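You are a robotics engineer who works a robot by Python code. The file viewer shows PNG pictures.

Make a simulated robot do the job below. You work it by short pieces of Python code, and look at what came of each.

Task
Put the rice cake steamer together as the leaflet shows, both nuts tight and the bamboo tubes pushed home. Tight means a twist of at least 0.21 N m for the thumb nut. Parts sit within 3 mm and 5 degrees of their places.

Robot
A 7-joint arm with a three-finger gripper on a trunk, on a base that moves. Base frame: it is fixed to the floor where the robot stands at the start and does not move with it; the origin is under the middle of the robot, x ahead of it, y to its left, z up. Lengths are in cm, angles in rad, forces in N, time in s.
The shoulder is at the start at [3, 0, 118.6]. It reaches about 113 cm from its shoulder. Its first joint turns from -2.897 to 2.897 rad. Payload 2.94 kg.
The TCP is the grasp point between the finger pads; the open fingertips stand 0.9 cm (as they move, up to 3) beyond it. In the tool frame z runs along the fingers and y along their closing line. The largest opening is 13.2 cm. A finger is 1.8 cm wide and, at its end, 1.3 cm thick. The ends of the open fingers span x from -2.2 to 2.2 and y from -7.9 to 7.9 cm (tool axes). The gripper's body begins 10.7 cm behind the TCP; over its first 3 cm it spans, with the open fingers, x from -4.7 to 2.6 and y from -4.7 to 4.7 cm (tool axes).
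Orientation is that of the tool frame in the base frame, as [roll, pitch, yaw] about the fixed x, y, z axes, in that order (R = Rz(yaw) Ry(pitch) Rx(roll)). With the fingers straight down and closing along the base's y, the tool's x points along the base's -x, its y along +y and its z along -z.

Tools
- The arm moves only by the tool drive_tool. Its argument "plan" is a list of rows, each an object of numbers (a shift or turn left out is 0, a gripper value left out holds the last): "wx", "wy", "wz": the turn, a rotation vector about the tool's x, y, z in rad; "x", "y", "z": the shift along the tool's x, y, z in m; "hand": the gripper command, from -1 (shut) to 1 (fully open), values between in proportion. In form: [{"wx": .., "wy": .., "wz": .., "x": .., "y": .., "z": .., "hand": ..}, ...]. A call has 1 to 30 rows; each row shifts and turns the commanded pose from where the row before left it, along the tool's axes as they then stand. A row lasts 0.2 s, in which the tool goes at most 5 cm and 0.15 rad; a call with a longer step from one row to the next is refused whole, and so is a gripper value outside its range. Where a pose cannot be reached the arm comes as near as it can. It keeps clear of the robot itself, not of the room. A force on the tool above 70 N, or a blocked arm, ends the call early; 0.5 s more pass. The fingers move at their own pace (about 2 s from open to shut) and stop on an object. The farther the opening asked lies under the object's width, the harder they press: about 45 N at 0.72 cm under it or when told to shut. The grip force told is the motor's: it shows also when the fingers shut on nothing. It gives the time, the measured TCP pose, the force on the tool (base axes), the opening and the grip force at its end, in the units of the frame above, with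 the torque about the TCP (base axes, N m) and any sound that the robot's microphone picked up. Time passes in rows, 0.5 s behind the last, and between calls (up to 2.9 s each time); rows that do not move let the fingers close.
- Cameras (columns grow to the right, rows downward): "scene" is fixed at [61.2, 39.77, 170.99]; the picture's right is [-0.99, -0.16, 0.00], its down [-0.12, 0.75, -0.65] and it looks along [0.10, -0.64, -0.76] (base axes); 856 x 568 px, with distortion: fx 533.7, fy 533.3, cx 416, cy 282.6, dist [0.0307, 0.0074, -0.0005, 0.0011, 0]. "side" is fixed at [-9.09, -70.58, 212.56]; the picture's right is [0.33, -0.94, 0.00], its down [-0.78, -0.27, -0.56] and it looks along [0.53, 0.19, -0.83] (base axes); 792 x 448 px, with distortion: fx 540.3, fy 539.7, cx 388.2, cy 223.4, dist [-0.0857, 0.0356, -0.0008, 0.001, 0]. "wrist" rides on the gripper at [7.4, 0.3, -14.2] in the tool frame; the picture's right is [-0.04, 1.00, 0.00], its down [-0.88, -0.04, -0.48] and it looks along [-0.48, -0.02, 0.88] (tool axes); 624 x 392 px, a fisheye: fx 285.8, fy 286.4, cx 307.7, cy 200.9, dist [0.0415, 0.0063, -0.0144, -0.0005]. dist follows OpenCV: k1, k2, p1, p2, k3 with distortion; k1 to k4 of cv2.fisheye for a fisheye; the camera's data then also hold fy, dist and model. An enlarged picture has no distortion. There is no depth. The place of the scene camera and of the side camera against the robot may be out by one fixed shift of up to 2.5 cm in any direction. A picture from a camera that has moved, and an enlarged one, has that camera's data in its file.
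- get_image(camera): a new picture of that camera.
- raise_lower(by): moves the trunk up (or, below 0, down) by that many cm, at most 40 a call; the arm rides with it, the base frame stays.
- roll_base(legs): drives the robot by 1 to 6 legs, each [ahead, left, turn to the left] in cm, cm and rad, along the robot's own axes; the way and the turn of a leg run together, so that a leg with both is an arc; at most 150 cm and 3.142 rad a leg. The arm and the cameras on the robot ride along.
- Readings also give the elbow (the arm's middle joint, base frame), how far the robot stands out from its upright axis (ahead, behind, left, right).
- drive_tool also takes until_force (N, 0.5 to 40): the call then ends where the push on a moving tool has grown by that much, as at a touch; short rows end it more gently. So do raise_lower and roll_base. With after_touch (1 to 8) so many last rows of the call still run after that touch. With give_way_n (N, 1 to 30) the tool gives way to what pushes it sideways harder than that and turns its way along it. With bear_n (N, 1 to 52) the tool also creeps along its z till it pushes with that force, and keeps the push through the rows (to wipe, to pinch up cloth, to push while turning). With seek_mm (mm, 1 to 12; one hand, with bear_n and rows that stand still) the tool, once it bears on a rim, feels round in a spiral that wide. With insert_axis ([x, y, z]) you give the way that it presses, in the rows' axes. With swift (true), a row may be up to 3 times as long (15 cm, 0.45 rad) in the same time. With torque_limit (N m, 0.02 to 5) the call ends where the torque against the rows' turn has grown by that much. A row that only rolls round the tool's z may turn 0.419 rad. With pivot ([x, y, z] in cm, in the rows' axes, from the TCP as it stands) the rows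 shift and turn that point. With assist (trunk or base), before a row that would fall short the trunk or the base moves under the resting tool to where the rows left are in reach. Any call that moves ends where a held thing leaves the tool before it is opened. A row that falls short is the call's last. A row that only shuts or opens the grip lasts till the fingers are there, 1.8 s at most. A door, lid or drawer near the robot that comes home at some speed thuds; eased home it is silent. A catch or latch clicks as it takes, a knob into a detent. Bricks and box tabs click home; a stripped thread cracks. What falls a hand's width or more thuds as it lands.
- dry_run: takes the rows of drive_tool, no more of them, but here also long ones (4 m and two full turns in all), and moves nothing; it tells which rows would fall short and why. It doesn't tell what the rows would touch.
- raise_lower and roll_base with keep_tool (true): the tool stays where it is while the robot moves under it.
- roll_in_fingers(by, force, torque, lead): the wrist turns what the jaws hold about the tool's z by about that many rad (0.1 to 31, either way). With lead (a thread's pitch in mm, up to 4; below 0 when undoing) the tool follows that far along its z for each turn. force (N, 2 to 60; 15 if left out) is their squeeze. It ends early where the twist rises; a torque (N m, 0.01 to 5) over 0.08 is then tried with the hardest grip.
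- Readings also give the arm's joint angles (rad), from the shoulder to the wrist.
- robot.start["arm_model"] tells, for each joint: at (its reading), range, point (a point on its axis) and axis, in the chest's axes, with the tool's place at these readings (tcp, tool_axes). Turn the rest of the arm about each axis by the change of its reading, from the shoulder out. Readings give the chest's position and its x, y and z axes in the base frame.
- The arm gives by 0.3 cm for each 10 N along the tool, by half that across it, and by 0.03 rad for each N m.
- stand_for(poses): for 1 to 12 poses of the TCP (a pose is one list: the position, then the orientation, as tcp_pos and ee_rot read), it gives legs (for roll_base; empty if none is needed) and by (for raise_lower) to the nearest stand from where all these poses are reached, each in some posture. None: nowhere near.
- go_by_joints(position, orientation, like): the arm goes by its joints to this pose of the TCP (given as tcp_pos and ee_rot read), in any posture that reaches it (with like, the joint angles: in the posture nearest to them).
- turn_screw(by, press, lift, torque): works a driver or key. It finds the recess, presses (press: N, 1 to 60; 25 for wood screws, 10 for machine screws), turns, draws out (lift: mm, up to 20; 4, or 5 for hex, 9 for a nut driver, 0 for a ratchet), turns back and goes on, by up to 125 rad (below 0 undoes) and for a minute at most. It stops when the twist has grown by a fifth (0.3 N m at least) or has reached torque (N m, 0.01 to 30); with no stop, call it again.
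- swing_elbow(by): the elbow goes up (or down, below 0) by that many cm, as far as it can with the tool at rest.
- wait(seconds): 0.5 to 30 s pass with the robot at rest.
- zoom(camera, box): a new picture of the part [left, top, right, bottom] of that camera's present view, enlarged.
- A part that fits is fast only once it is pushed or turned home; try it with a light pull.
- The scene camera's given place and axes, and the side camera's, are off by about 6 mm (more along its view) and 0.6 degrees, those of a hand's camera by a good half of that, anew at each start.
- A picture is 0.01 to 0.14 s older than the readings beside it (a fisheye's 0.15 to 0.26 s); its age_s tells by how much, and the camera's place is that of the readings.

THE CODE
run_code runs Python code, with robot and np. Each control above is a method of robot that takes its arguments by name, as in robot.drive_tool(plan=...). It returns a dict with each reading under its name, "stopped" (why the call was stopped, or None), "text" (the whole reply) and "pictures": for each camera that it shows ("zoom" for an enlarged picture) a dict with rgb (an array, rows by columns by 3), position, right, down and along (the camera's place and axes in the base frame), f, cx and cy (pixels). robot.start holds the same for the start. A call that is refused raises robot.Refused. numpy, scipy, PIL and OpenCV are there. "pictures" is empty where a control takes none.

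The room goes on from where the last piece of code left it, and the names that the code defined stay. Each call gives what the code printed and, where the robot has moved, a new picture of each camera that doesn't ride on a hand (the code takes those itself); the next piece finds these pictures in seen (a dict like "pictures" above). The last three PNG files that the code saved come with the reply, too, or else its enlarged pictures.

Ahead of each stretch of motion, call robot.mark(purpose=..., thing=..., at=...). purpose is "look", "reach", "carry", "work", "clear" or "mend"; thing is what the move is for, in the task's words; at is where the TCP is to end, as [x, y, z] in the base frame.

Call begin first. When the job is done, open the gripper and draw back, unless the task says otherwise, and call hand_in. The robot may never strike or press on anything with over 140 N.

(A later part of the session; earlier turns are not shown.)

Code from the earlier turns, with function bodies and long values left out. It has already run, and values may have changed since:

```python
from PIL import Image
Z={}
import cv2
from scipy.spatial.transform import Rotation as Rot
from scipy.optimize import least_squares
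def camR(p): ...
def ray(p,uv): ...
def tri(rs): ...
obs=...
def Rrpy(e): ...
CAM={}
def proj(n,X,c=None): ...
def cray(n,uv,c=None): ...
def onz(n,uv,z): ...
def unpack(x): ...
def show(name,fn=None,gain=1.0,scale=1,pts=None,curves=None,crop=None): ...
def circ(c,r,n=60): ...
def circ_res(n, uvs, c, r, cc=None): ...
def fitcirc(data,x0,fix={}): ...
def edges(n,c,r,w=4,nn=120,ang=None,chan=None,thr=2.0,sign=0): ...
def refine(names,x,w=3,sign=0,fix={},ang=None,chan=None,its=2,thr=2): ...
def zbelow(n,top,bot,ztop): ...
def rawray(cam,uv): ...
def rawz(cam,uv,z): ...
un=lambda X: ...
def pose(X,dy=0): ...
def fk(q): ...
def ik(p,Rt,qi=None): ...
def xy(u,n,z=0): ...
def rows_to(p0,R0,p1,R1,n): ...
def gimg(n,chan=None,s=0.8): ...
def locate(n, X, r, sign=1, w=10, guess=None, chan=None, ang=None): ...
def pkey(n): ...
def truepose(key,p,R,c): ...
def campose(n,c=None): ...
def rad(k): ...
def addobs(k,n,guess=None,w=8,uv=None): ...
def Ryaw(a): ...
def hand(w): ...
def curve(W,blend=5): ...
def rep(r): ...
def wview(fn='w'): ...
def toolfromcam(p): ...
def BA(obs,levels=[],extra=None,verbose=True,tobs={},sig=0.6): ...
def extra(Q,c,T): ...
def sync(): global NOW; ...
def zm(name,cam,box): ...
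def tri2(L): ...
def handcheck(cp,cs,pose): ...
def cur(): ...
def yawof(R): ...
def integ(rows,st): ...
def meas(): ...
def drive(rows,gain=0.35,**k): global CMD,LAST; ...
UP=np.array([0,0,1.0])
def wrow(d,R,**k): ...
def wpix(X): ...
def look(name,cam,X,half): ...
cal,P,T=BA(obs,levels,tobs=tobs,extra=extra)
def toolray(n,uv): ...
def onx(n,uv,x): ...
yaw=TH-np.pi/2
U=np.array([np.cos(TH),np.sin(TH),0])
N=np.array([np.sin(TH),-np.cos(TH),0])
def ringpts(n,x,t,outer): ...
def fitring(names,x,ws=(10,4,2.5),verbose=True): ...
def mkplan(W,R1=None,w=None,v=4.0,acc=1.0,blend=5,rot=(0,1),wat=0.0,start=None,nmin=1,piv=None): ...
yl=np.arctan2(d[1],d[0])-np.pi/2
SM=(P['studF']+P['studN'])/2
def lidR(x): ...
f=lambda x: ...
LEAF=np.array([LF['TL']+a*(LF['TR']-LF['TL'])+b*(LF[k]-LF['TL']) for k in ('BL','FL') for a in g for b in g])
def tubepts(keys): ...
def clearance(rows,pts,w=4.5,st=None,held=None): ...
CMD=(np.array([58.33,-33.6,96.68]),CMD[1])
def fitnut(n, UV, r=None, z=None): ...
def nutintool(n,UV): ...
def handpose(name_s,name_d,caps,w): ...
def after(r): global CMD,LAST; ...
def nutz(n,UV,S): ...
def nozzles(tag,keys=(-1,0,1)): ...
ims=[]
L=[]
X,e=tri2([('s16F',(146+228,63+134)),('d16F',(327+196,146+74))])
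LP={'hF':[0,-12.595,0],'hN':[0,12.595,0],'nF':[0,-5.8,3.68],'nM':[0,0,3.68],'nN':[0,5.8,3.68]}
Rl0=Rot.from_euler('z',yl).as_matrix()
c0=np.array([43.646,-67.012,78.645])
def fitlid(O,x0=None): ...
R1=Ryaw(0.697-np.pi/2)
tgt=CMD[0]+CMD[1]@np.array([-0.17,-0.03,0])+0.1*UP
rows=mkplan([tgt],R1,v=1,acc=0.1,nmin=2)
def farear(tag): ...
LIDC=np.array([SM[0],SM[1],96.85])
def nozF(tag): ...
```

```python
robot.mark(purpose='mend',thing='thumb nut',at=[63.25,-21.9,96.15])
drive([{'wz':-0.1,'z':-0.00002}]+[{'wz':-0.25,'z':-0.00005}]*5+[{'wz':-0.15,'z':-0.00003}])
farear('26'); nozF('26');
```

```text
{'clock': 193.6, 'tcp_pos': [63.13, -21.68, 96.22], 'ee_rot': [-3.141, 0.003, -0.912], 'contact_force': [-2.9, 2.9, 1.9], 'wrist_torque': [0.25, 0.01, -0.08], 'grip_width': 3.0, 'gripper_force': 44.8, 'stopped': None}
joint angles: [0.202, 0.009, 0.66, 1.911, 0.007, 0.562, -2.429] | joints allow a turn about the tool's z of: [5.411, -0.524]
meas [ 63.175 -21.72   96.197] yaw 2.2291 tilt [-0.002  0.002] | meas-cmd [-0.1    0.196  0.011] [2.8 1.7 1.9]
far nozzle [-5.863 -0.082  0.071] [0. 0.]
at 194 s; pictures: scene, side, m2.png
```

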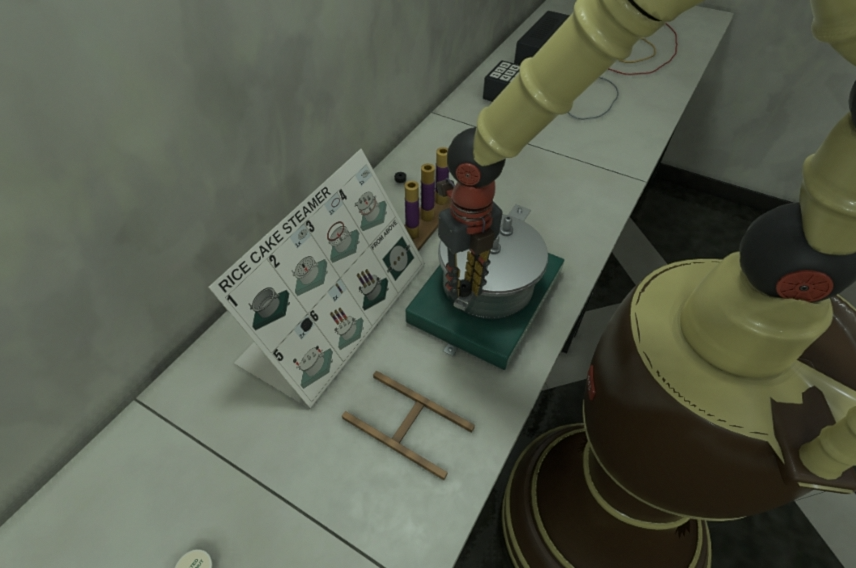

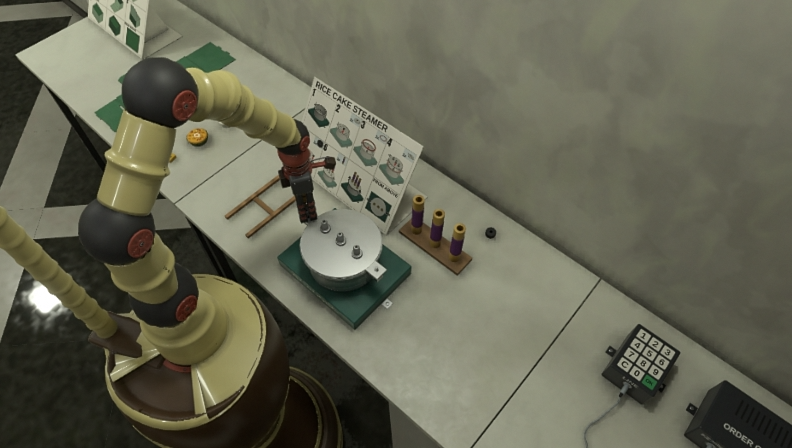

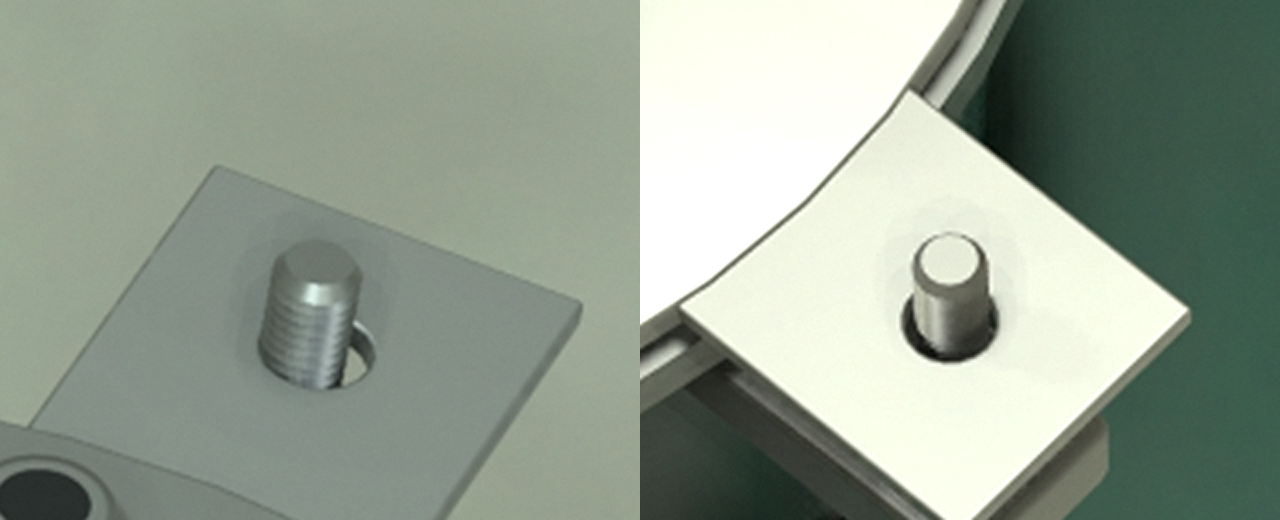

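```python
print(onz('s21',(814,33),93.15),onz('sF26',(582/2+268,303/2+154),93.15))
robot.mark(purpose='clear',thing='thumb nut',at=[63.2,-21.9,102.0])
drive([{'hand':hand(4.4)}])
CMD=(np.array([63.24,-21.86,96.16]),CMD[1])
ynF=np.radians(53.7); NF=P['nutF']; p0=CMD[0]
rows=mkplan([[p0[0],p0[1],102.0],[NF[0],NF[1],101],[NF[0],NF[1],85.5]],Ryaw(ynF),v=4.4,acc=1.0,blend=[3.5,9],rot=(0.08,0.8))
TP=tubepts(['tubeF','tubeM','tubeN'])
print(len(rows),[un(p).round(1).tolist() for p in mkplan.last]); cl=clearance(rows,LEAF); ct=clearance(rows,TP); print(cl,ct, robot.dry_run(plan=rows)['text'])
assert cl[0]>3 and ct[0]>2.5
robot.mark(purpose='reach',thing='thumb nut',at=[float(NF[0]),float(NF[1]),81.4])
drive(rows)
look('w27','wrist',NF,55); show('w27',gain=1.6,pts=[NF])
look('s27','scene',SM,85); show('s27',gain=1.6)
```

```text
[ 51.249 -46.273  93.15 ] [ 51.068 -46.315  93.15 ]
{'clock': 195.2, 'tcp_pos': [63.13, -21.65, 96.18], 'ee_rot': [-3.141, 0.003, -0.908], 'contact_force': [0.1, 0.6, 0.5], 'wrist_torque': [-0.01, -0.01, 0.01], 'grip_width': 4.36, 'gripper_force': 0.1, 'stopped': None}
mean force: [-0.8, -0.4, 0.48] | joint angles: [0.201, 0.007, 0.66, 1.913, 0.007, 0.56, -2.433] | joints allow a turn about the tool's z of: [5.411, -0.524]
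meas [ 63.112 -21.732  96.104] yaw 2.2337 tilt [-0.003  0.002] | meas-cmd [-0.128  0.115 -0.086] [1.8 1.6 5.8]
20 [[3.9, 66.8, 96.8], [3.9, 66.8, 98.3], [3.5, 67.2, 100.8], [1.3, 69.5, 101.9], [-1.8, 72.6, 101.8], [-4.8, 75.6, 101.8], [-7.9, 78.7, 101.7], [-10.9, 81.8, 101.6], [-14.0, 84.9, 101.5], [-17.0, 88.0, 101.4], [-20.1, 91.0, 101.3], [-23.1, 94.1, 101.3], [-26.2, 97.2, 101.2], [-29.1, 100.2, 100.5], [-31.5, 102.6, 97.8], [-32.5, 103.6, 93.8], [-32.5, 103.6, 90.2], [-32.5, 103.6, 87.7], [-32.5, 103.6, 86.1], [-32.5, 103.6, 85.5]]
(4.3, 9, 0) (3.9, 11, 0) every row is in reach
{'clock': 200.3, 'tcp_pos': [83.23, -69.77, 85.74], 'ee_rot': [-3.138, 0.006, -2.211], 'contact_force': [0.4, 0.5, 0.7], 'wrist_torque': [0.01, 0.0, 0.0], 'grip_width': 4.36, 'gripper_force': 0.0, 'stopped': None}
joint angles: [0.742, 1.22, 0.171, 0.6, 0.007, 1.14, -1.672] | joints allow a turn about the tool's z of: [4.538, -1.222]
meas [ 83.264 -69.826  85.72 ] yaw 0.9315 tilt [0.006 0.002] | meas-cmd [-0.101 -0.173  0.22 ] [ 1.7 -6.  -5.7]
at 200 s; pictures: scene, side, w27.png, s27.png
```

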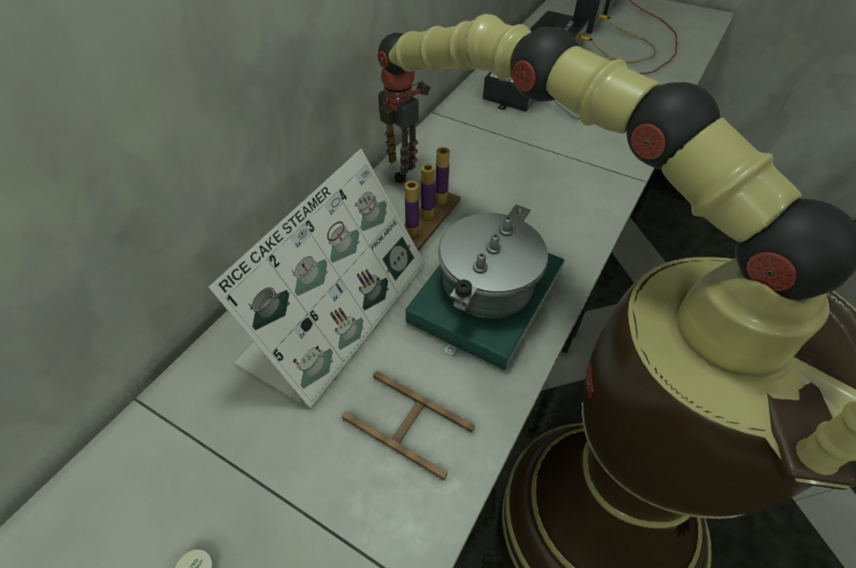

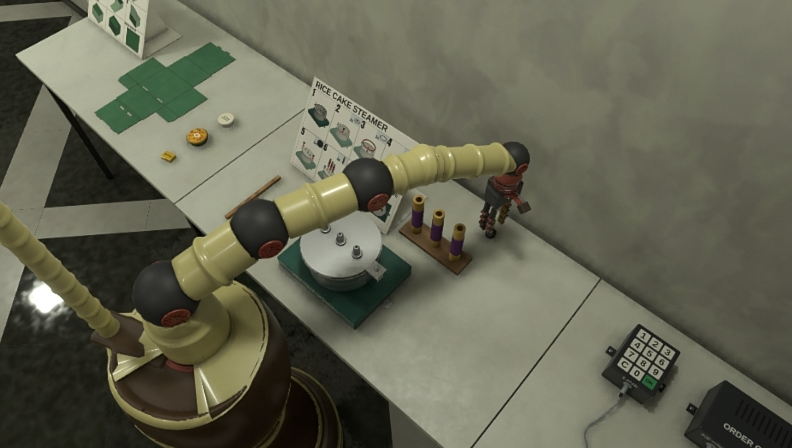

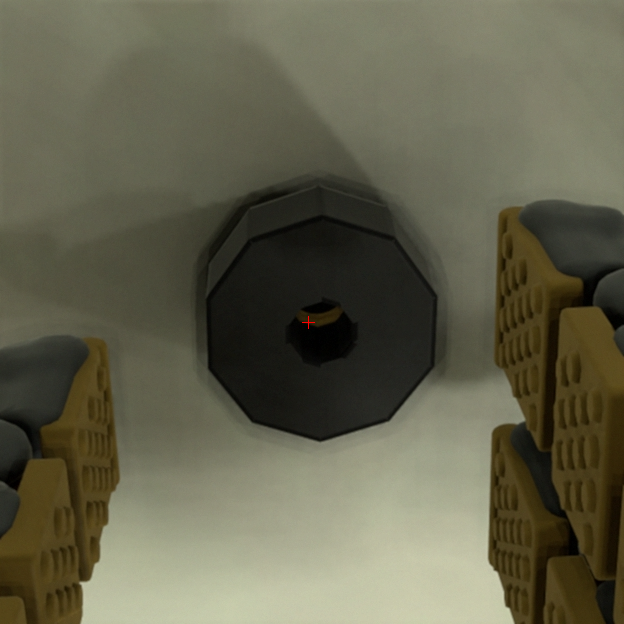

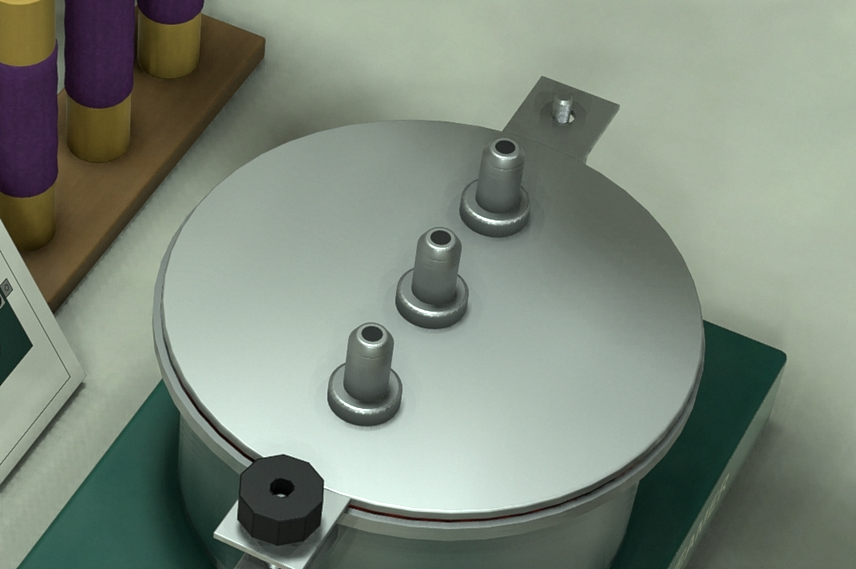

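```python
UV=[(322,216),(394,238),(437,296),(434,366),(389,421),(322,440),(253,423),(208,368),(206,298),(248,239)]
x,e=fitnut('w27',UV,z=80.16); print(x,np.degrees(x[3]),e,NOW[0]); rel=np.array([x[0],x[1],80.16])-NOW[0]; print(rel)
x2,e=fitnut('w27',UV,r=1.6,z=80.16); print(x2,x2[:3]-NOW[0])
rel=(rel+x2[:3]-NOW[0])/2
tgt=CMD[0]+rel+1.35*UP
rows=mkplan([tgt],Ryaw(ynF),v=1.5,acc=0.6); print(len(rows),tgt)
robot.mark(purpose='reach',thing='thumb nut',at=tgt.round(2).tolist())
drive(rows+[{'x':0.0},{'hand':hand(2.45)}])
look('w28','wrist',NF,55); show('w28',gain=1.9,pts=[NOW[0]+NOW[1]@[0,0,1.35]])
look('d28','side',NF+2*UP,33); show('d28',gain=1.6)
```

```text
[ 83.319 -69.421   1.61    0.276] 15.795904919386361 1.4003144359177213 [ 83.297 -69.883  85.7  ]
[ 0.022  0.462 -5.54 ]
[ 83.293 -69.461  80.282   0.276] [-0.004  0.422 -5.418]
6 [ 83.339 -69.272  81.448]
{'clock': 203.3, 'tcp_pos': [83.21, -69.35, 81.48], 'ee_rot': [-3.141, 0.006, -2.208], 'contact_force': [0.0, -0.7, 1.4], 'wrist_torque': [0.01, -0.01, -0.02], 'grip_width': 3.01, 'gripper_force': 25.4, 'stopped': None}
mean force: [0.03, -0.08, 0.35] | joint angles: [0.738, 1.281, 0.173, 0.572, 0.007, 1.108, -1.669] | joints allow a turn about the tool's z of: [4.538, -1.222]
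meas [ 83.277 -69.427  81.428] yaw 0.9326 tilt [0.003 0.004] | meas-cmd [-0.061 -0.155 -0.02 ] [ 4.4 -3.1 -4.6]
at 203 s; pictures: scene, side, w28.png, d28.png
```

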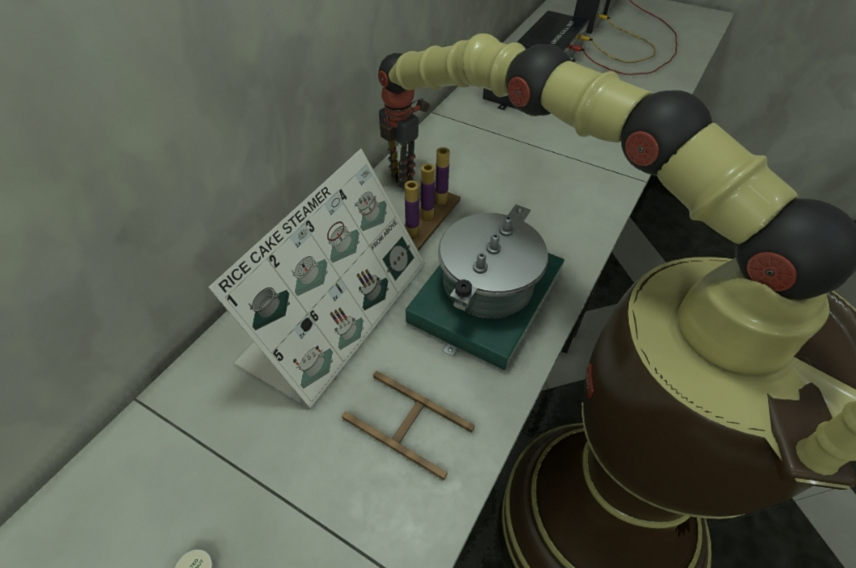

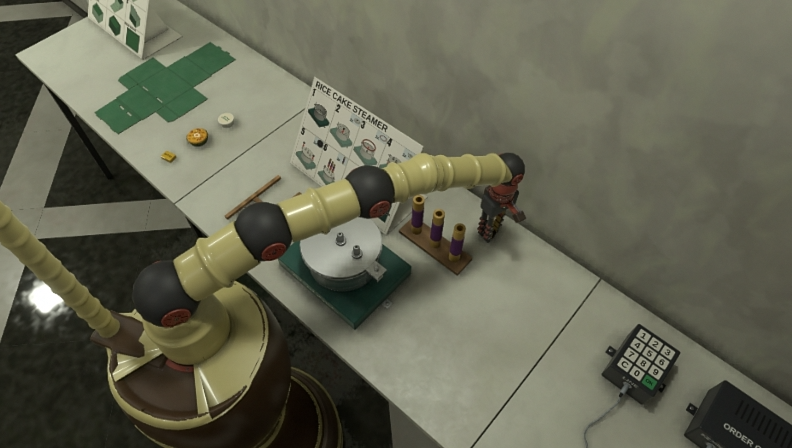

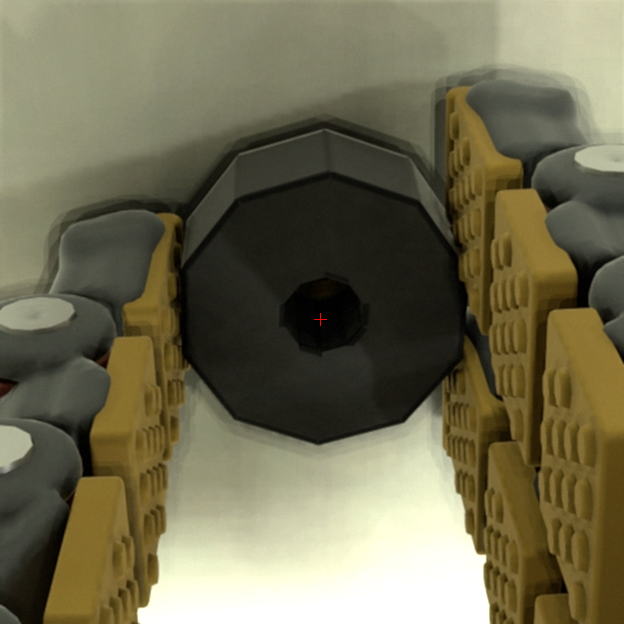

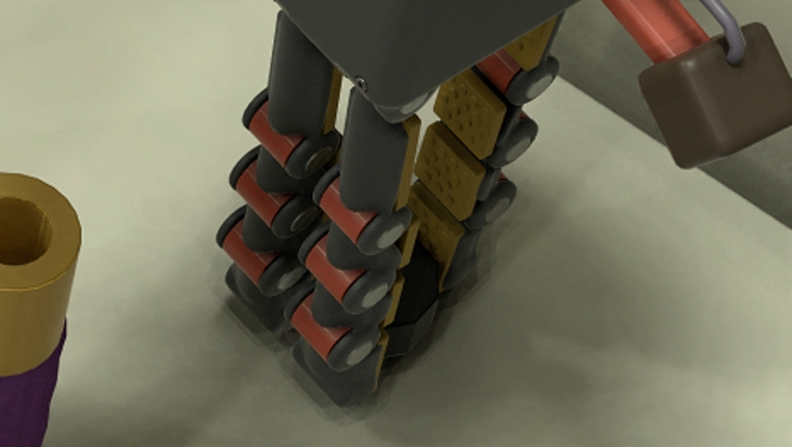

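```python
nt,e=nutintool('w28',[(330,174),(419,200),(469,273),(463,355),(404,421),(318,443),(236,419),(183,355),(185,273),(239,199)]); print(nt,e)
p0=CMD[0]; SF=P['studF']; yF=2.05
rows=mkplan([[p0[0],p0[1],101.5],[SF[0],SF[1],101.5],[SF[0],SF[1],98.8]],Ryaw(yF),v=4.4,acc=1.0,blend=[8,2.5],rot=(0.2,0.9))
print(len(rows),[un(p).round(1).tolist() for p in mkplan.last]); ct=clearance(rows,TP,w=3,held=((-1.6,-1.6,1),(1.6,1.6,3.2))); print(ct,robot.dry_run(plan=rows)['text']); assert ct[0]>2.5
robot.mark(purpose='carry',thing='thumb nut',at=[float(SF[0]),float(SF[1]),97.0])
drive(rows)
m=meas()
look('w29','wrist',SF+1.5*UP,55); show('w29',gain=1.5,pts=[SF])
look('d29','side',SF+8*UP,45); show('d29',gain=1.5,pts=[SF]+[m[0]+m[1]@T[k] for k in ('sc1','sc2','sc3','sc4')])
look('s29','scene',SF+3*UP,36); show('s29',gain=1.8,pts=[SF,m[0]+m[1]@nt])
for k in ('sc1','sc2','sc3','sc4'): print(k,proj('d29',m[0]+m[1]@T[k]).round(1))
print(proj('s29',m[0]+m[1]@nt),proj('s29',SF))
```

```text
[0.054 0.045 1.351] 2.7496844634598574
18 [[-32.3, 103.5, 82.0], [-32.3, 103.5, 83.5], [-32.3, 103.5, 86.0], [-32.3, 103.5, 89.3], [-32.3, 103.5, 93.5], [-32.1, 102.8, 97.5], [-31.3, 100.2, 100.5], [-30.2, 96.4, 101.5], [-29.0, 92.4, 101.5], [-27.8, 88.5, 101.5], [-26.6, 84.5, 101.5], [-25.5, 80.5, 101.5], [-24.3, 76.6, 101.5], [-23.1, 72.6, 101.5], [-22.1, 69.4, 101.5], [-21.5, 67.2, 100.8], [-21.4, 66.8, 99.4], [-21.4, 66.7, 98.8]]
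(3.6, 9, 4) every row is in reach
{'clock': 208.0, 'tcp_pos': [53.6, -45.28, 98.68], 'ee_rot': [3.14, 0.0, -1.094], 'contact_force': [0.0, 0.1, -0.1], 'wrist_torque': [-0.03, 0.05, 0.01], 'grip_width': 3.01, 'gripper_force': 25.2, 'stopped': None}
joint angles: [0.778, 0.016, 0.628, 1.855, 0.0, 0.637, -2.817] | joints allow a turn about the tool's z of: [5.76, -0.175]
meas [ 53.581 -45.296  98.704] yaw 2.0465 tilt [-0.002 -0.001] | meas-cmd [ 0.046 -0.076 -0.096] [-0.8  1.5 -3.5]
sc1 [342.5 113.3]
sc2 [481.   97.2]
sc3 [347.3 200.6]
sc4 [481.8 184.7]
[427.796 276.494] [404.16  414.381]
at 208 s; pictures: scene, side, w29.png, d29.png, s29.png
```

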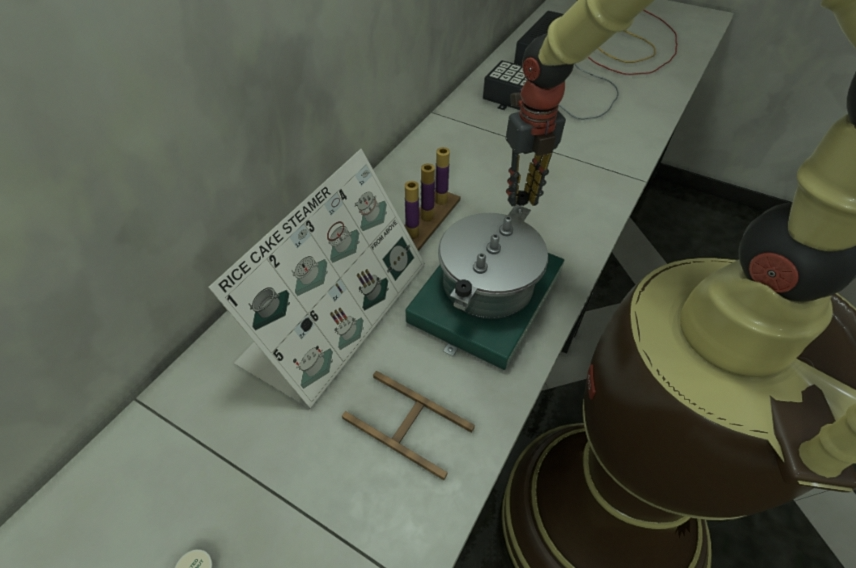

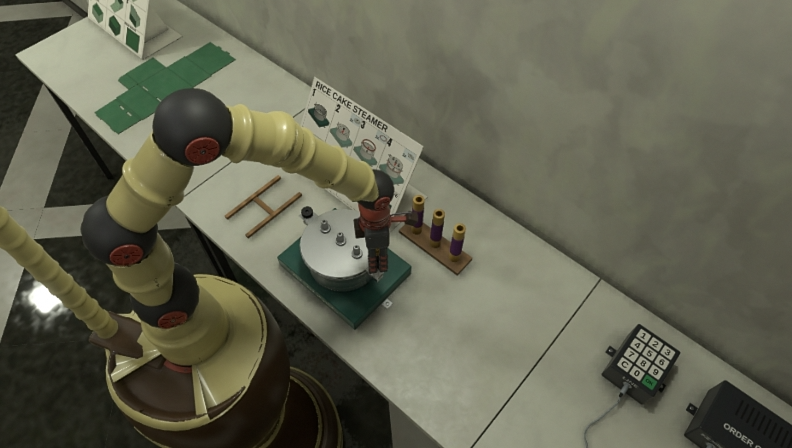

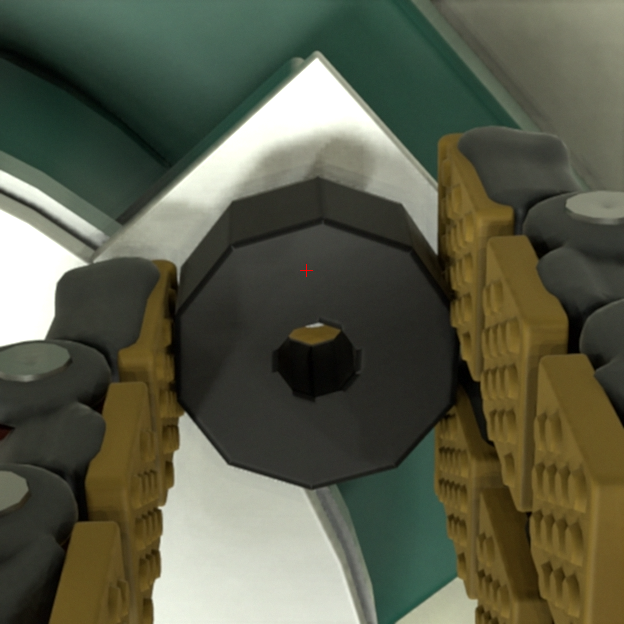

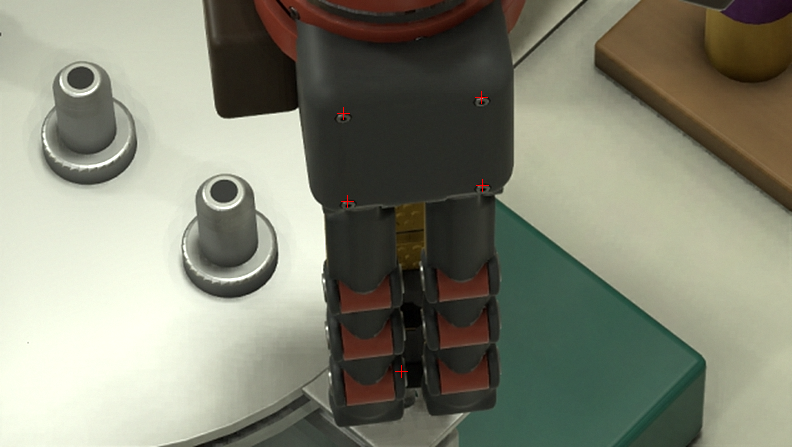

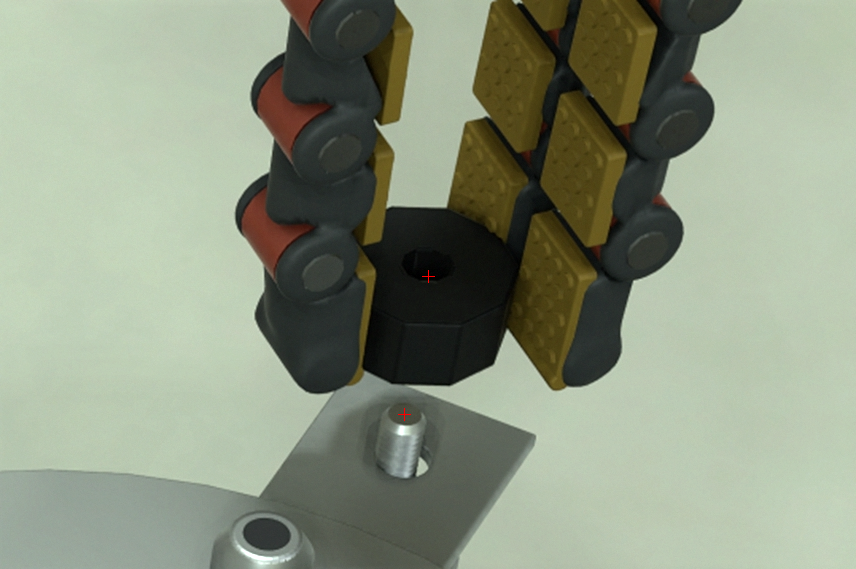

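```python
cP=onx('w29',(598,205),2.273); cS=onx('w29',(32,360),0.975); print(cP,cS)
def handfit(O,m,rot=False):
    f=lambda d: np.concatenate([proj(n,m[0]+d+m[1]@np.array(t))-uv for n,t,uv in O])
    s=least_squares(f,np.zeros(3)); print('hand shift',s.x,'res',s.fun.round(1)); return m[0]+s.x
O=[('d29',T['sc1'],(343.5,118)),('d29',T['sc2'],(482,102)),('d29',T['sc3'],(348,205)),('d29',T['sc4'],(483,189)),
   ('s29',[-0.975,cS[1],cS[2]],(322,272)),('s29',[-2.273,cP[1],cP[2]],(647,246)),('s29',nt,(427,265))]
ph=handfit(O,m); SFf=tri2([o for o in obs['studF'] if CAM[o[0]][0]!='wrist'])[0]
print(ph,ph+m[1]@nt-SFf,ph+m[1]@nt-SF,ph-SFf)
print(onz('s29',(404,415),SFf[2])-SFf)
```

```text
[ 2.273  2.625 -0.319] [ 0.975 -2.735 -0.388]
hand shift [-0.067 -0.096  0.033] res [ 1.7 -2.1  1.8 -2.3  1.9 -1.9  1.5 -1.8  2.4 -4.9 -1.9  3.1  5.1  6.7]
[ 53.514 -45.392  98.738] [-0.045 -0.273  3.064] [-0.038 -0.242  3.084] [-0.028 -0.203  4.415]
[-0.002  0.007  0.   ]
at 208 s; pictures: none, as the robot has not moved
```

```python
EC,e=tri2([('sF26',(218/2+268,166/2+154)),('dF26',(550/2+236,315/2+94))]); print(EC,e)
nt2,e=nutintool('w29',[(322,219),(410,246),(458,318),(455,400),(397,466),(313,488),(229,463),(177,399),(177,318),(231,246)]); print(nt2,e)
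for dz in (-0.1,0,0.1):
    c=onz('w29',(317,54),EC[2]+dz); nw=NOW[0]+NOW[1]@nt2
    print(dz,'nut-stud',(nw-c)[:2]+(EC-SFf)[:2],'tcp',NOW[0]-c+EC)
print('scene ray',[ (onz('s29',(427,265),z)-SFf).round(2) for z in (97.35,97.45,97.55)])
```

```text
[ 54.314 -47.619  93.189] [0.02 0.02]
[0.042 0.031 1.407] 1.9427286798818955
-0.1 nut-stud [-0.093 -0.327] tcp [ 53.459 -45.462  98.829]
0 nut-stud [-0.106 -0.306] tcp [ 53.446 -45.441  98.729]
0.1 nut-stud [-0.119 -0.285] tcp [ 53.433 -45.421  98.629]
scene ray [array([ 0.04, -0.48,  3.03]), array([ 0.05, -0.36,  3.13]), array([ 0.07, -0.24,  3.23])]
at 208 s; pictures: none, as the robot has not moved
```

```python
R=CMD[1]
rows=[wrow([0.03,0.26,-0.25],R),wrow([0,0,-0.35],R),wrow([0,0,-0.25],R)]+[wrow([0,0,-0.12],R)]*10
robot.mark(purpose='carry',thing='thumb nut',at=[float(SF[0]),float(SF[1]),97.0])
drive(rows,until_force=3)
m=meas()
look('w30','wrist',SF+1.0*UP,55); show('w30',gain=1.5,pts=[SF])
look('s30','scene',SF+3*UP,36); show('s30',gain=1.8,pts=[SFf+(m[0][2]-1.35-SFf[2])*UP])
```

```text
{'clock': 211.2, 'tcp_pos': [53.38, -44.99, 96.97], 'ee_rot': [3.141, 0.0, -1.096], 'contact_force': [0.3, 1.7, -0.2], 'wrist_torque': [0.05, 0.01, -0.01], 'grip_width': 3.01, 'gripper_force': 25.4, 'stopped': "stopped in row 13: the force on the tool changed by as much as was asked; the commanded pose now lies on the row's line, as far along as the tool got"}
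joint angles: [0.775, 0.037, 0.651, 1.857, 0.002, 0.595, -2.815] | joints allow a turn about the tool's z of: [5.76, -0.175]
meas [ 53.397 -45.045  96.915] yaw 2.0462 tilt [-0.002 -0.001] | meas-cmd [-0.184 -0.059  0.199] [-0.5  1.2 -2.6]
at 211 s; pictures: scene, side, w30.png, s30.png
```

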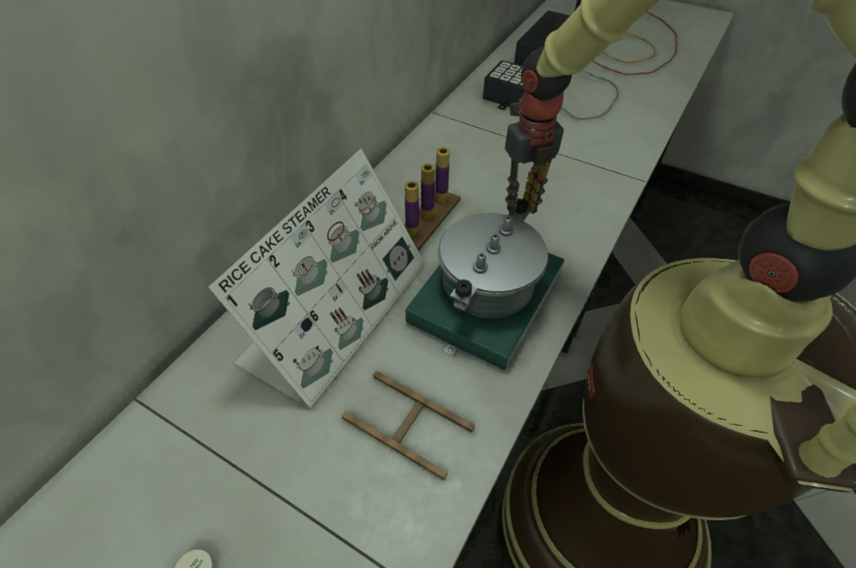

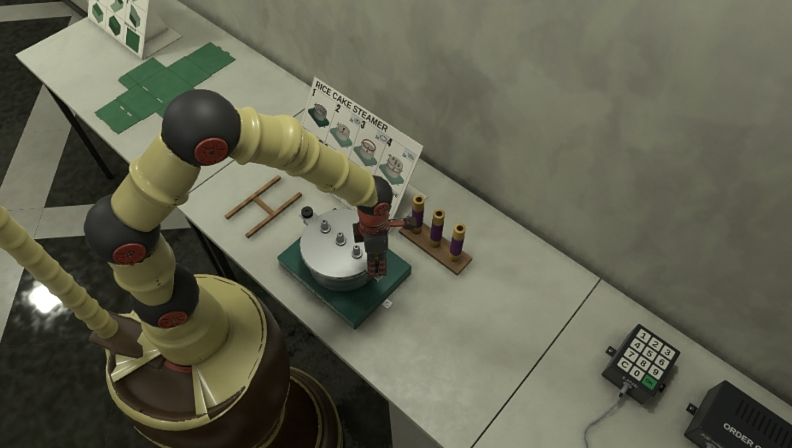

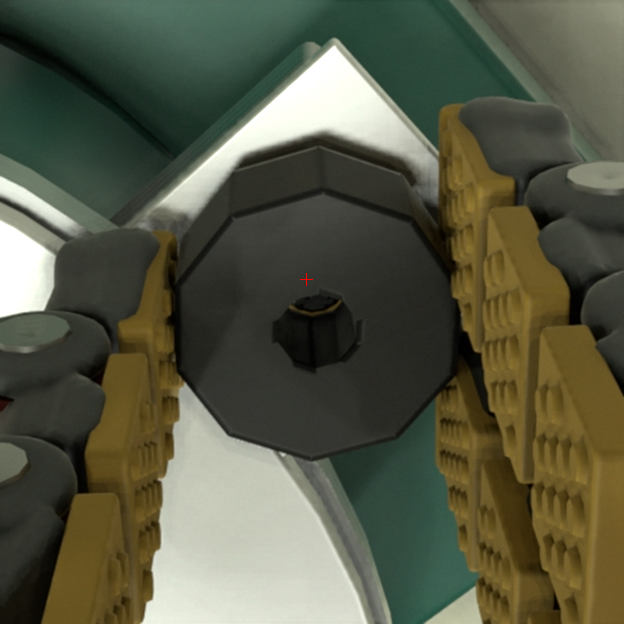

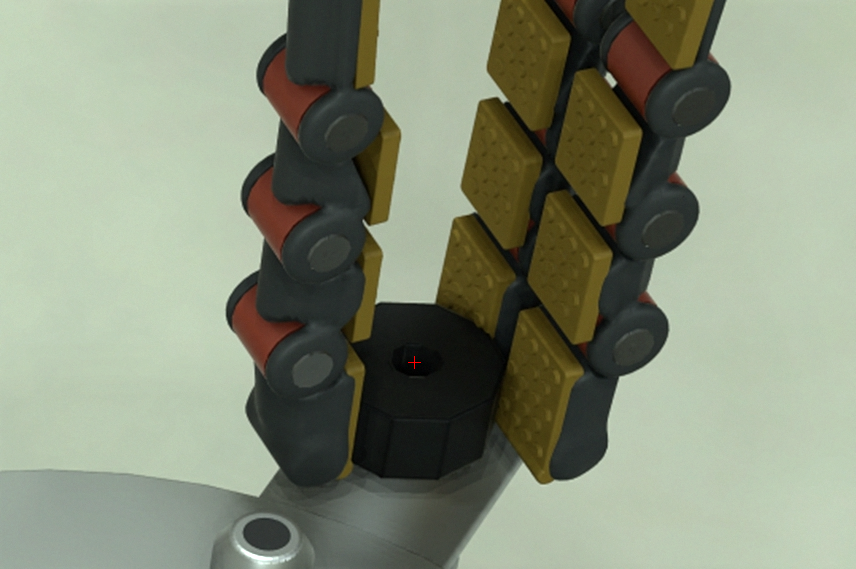

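```python
def stroke(total,lead=0.0,step=0.4):
    n=int(np.ceil(abs(total)/step))+1; wts=np.ones(n); wts[0]=wts[-1]=0.5; a=total*wts/wts.sum()
    return [{'wz':float(t),'z':float(t/(2*np.pi)*lead/1000)} for t in a]
ST=9*np.pi/5
robot.mark(purpose='work',thing='thumb nut',at=[float(SF[0]),float(SF[1]),96.8])
drive(stroke(ST),bear_n=4,torque_limit=0.15)
def nuttop(tag,S,cams=('scene','side'),z0=95.3):
    out=[]
    for cam in cams:
        n=cam[:2]+'nt'+tag; look(n,cam,[S[0],S[1],z0],36 if cam=='scene' else 33)
        show(n,gain=2.2,curves=[circ([S[0],S[1],z0],1.6,20)])
nuttop('31',SFf,z0=95.47)
look('w31','wrist',SF+1.0*UP,55); show('w31',gain=1.5,pts=[SF])
```

```text
{'clock': 215.4, 'tcp_pos': [53.36, -45.07, 96.62], 'ee_rot': [3.141, 0.004, -0.457], 'contact_force': [-5.0, 0.3, 4.8], 'wrist_torque': [-0.04, 0.24, 0.02], 'grip_width': 3.01, 'gripper_force': 25.4, 'stopped': None}
joint angles: [0.773, 0.044, 0.651, 1.85, -0.003, 0.6, 2.834] | joints allow a turn about the tool's z of: [0.175, -5.76]
meas [ 53.385 -45.104  96.641] yaw 2.6844 tilt [-0.004  0.   ] | meas-cmd [-0.012 -0.058 -0.275] [1.2 2.7 9.8]
at 215 s; pictures: scene, side, scnt31.png, sint31.png, w31.png
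```

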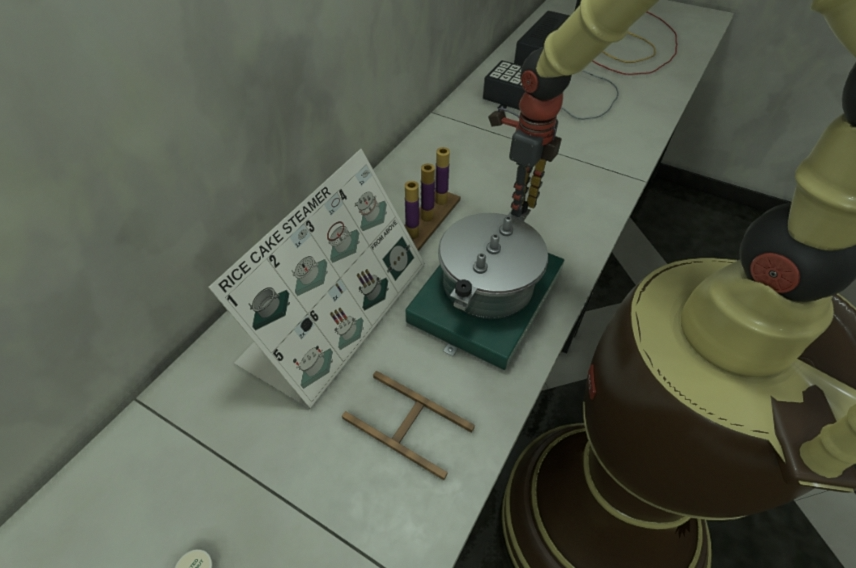

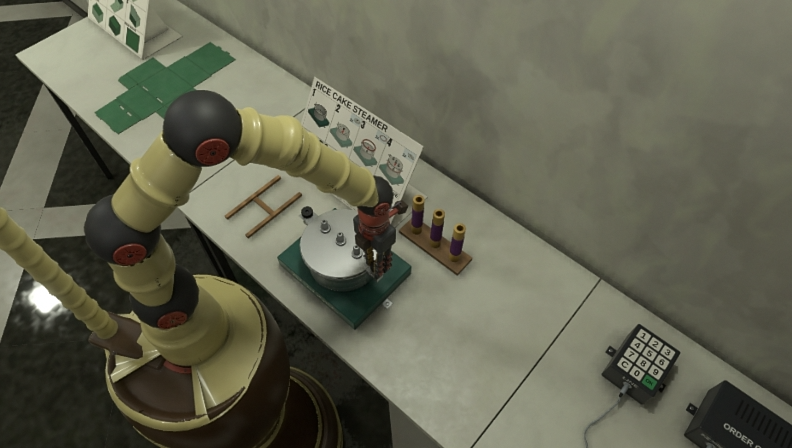

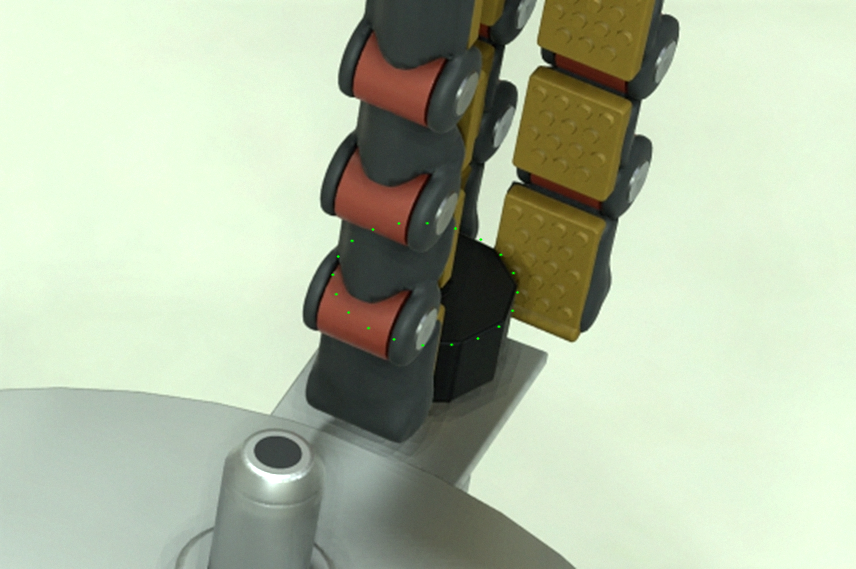

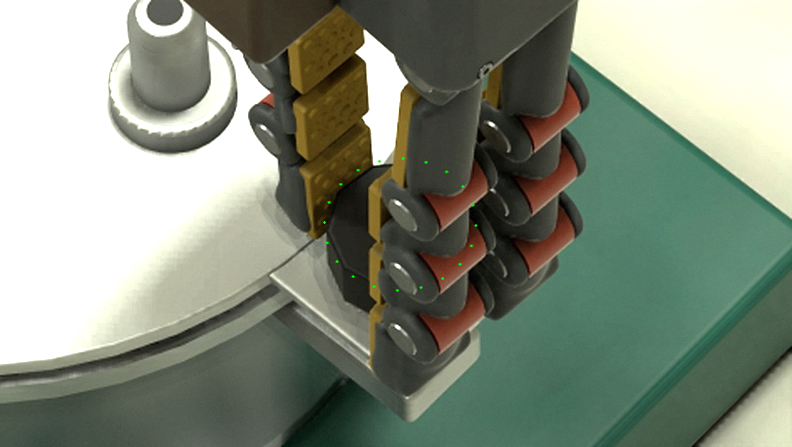

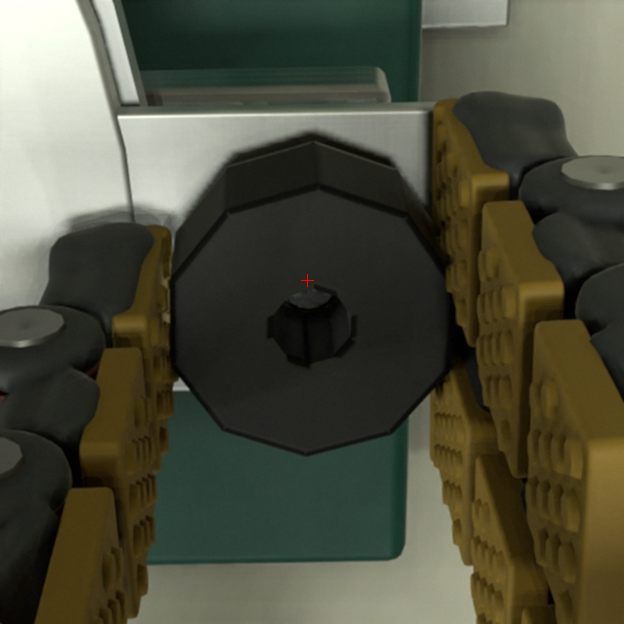

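```python
def regrip(back,shift=(0,0,0),w=3.9,shut=2.45):
    r0=wrow(shift,CMD[1])
    rows=[{'hand':hand(w)}]+stroke(-back)+[{'x':0.0},{'hand':hand(shut)}]
    for k in 'xyz': rows[1][k]=rows[1].get(k,0)+r0[k]
    return drive(rows)
robot.mark(purpose='work',thing='thumb nut',at=[float(SF[0]),float(SF[1]),96.4])
sh=(-0.05,0,0.14)
for i in range(3):
    regrip(ST,sh); sh=(0,0,0)
    r=drive(stroke(ST,lead=1.25),torque_limit=0.15)
    if r['stopped'] or np.linalg.norm(r['contact_force'])>15: break
nuttop('32',SFf,z0=95.12)
look('w32','wrist',SF+1.0*UP,55); show('w32',gain=1.5,pts=[SF])
```

```text
{'clock': 220.5, 'tcp_pos': [53.35, -44.95, 96.74], 'ee_rot': [3.137, 0.001, -1.091], 'contact_force': [0.1, -1.4, -0.7], 'wrist_torque': [-0.02, 0.01, -0.01], 'grip_width': 2.94, 'gripper_force': 26.5, 'stopped': None}
mean force: [-0.07, -0.25, -0.13] | joint angles: [0.775, 0.038, 0.651, 1.857, -0.003, 0.593, -2.815] | joints allow a turn about the tool's z of: [5.76, -0.175]
meas [ 53.405 -45.052  96.708] yaw 2.0516 tilt [-0.003 -0.003] | meas-cmd [ 0.07   0.052 -0.073] [-3.3 -1.3 -4.4]
{'clock': 224.1, 'tcp_pos': [53.43, -45.01, 96.64], 'ee_rot': [3.14, 0.001, -0.463], 'contact_force': [-2.2, -4.2, 1.7], 'wrist_torque': [-0.03, -0.02, 0.02], 'grip_width': 2.94, 'gripper_force': 25.7, 'stopped': None}
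joint angles: [0.773, 0.038, 0.654, 1.854, -0.005, 0.593, 2.841] | joints allow a turn about the tool's z of: [0.175, -5.76]
meas [ 53.445 -45.1    96.674] yaw 2.6785 tilt [-0.002 -0.002] | meas-cmd [ 0.086 -0.015  0.031] [-1.4 -2.4 -4.3]
{'clock': 230.5, 'tcp_pos': [53.48, -44.87, 96.52], 'ee_rot': [-3.14, 0.0, -1.089], 'contact_force': [-0.3, 0.7, 0.1], 'wrist_torque': [0.0, -0.08, 0.0], 'grip_width': 3.06, 'gripper_force': 27.6, 'stopped': None}
mean force: [-0.15, -0.15, 0.09] | joint angles: [0.777, 0.04, 0.651, 1.861, 0.003, 0.586, -2.826] | joints allow a turn about the tool's z of: [5.76, -0.175]
meas [ 53.476 -44.966  96.524] yaw 2.0526 tilt [0.001 0.   ] | meas-cmd [ 0.032  0.134 -0.15 ] [ 2.5 -2.5  2.4]
{'clock': 234.1, 'tcp_pos': [53.37, -45.18, 96.42], 'ee_rot': [-3.141, 0.003, -0.464], 'contact_force': [-2.9, -3.3, 1.8], 'wrist_torque': [-0.03, -0.02, 0.0], 'grip_width': 2.96, 'gripper_force': 25.8, 'stopped': None}
joint angles: [0.775, 0.045, 0.653, 1.85, -0.002, 0.593, 2.838] | joints allow a turn about the tool's z of: [0.175, -5.76]
meas [ 53.424 -45.202  96.386] yaw 2.678 tilt [-0.003  0.001] | meas-cmd [-0.031 -0.149 -0.123] [ 1.8  2.4 -1.4]
{'clock': 240.1, 'tcp_pos': [53.38, -45.06, 96.27], 'ee_rot': [-3.14, 0.004, -1.091], 'contact_force': [0.6, 0.2, 0.0], 'wrist_torque': [-0.04, -0.03, -0.03], 'grip_width': 3.12, 'gripper_force': 32.7, 'stopped': None}
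mean force: [0.41, 0.29, 0.01] | joint angles: [0.778, 0.045, 0.651, 1.855, 0.005, 0.588, -2.827] | joints allow a turn about the tool's z of: [5.76, -0.175]
meas [ 53.393 -45.087  96.277] yaw 2.051 tilt [-0.001  0.004] | meas-cmd [-0.031  0.116 -0.109] [ 3.1 -2.2  1.4]
{'clock': 243.7, 'tcp_pos': [53.4, -45.28, 96.23], 'ee_rot': [-3.139, -0.003, -0.464], 'contact_force': [4.1, -4.9, 0.3], 'wrist_torque': [-0.03, -0.03, 0.04], 'grip_width': 2.97, 'gripper_force': 26.7, 'stopped': None}
joint angles: [0.778, 0.044, 0.654, 1.855, 0.007, 0.583, 2.827] | joints allow a turn about the tool's z of: [0.175, -5.76]
meas [ 53.492 -45.323  96.216] yaw 2.6778 tilt [0.004 0.001] | meas-cmd [ 0.079 -0.161 -0.02 ] [-0.6 -6.  -0.7]
at 244 s; pictures: scene, side, scnt32.png, sint32.png, w32.png
```

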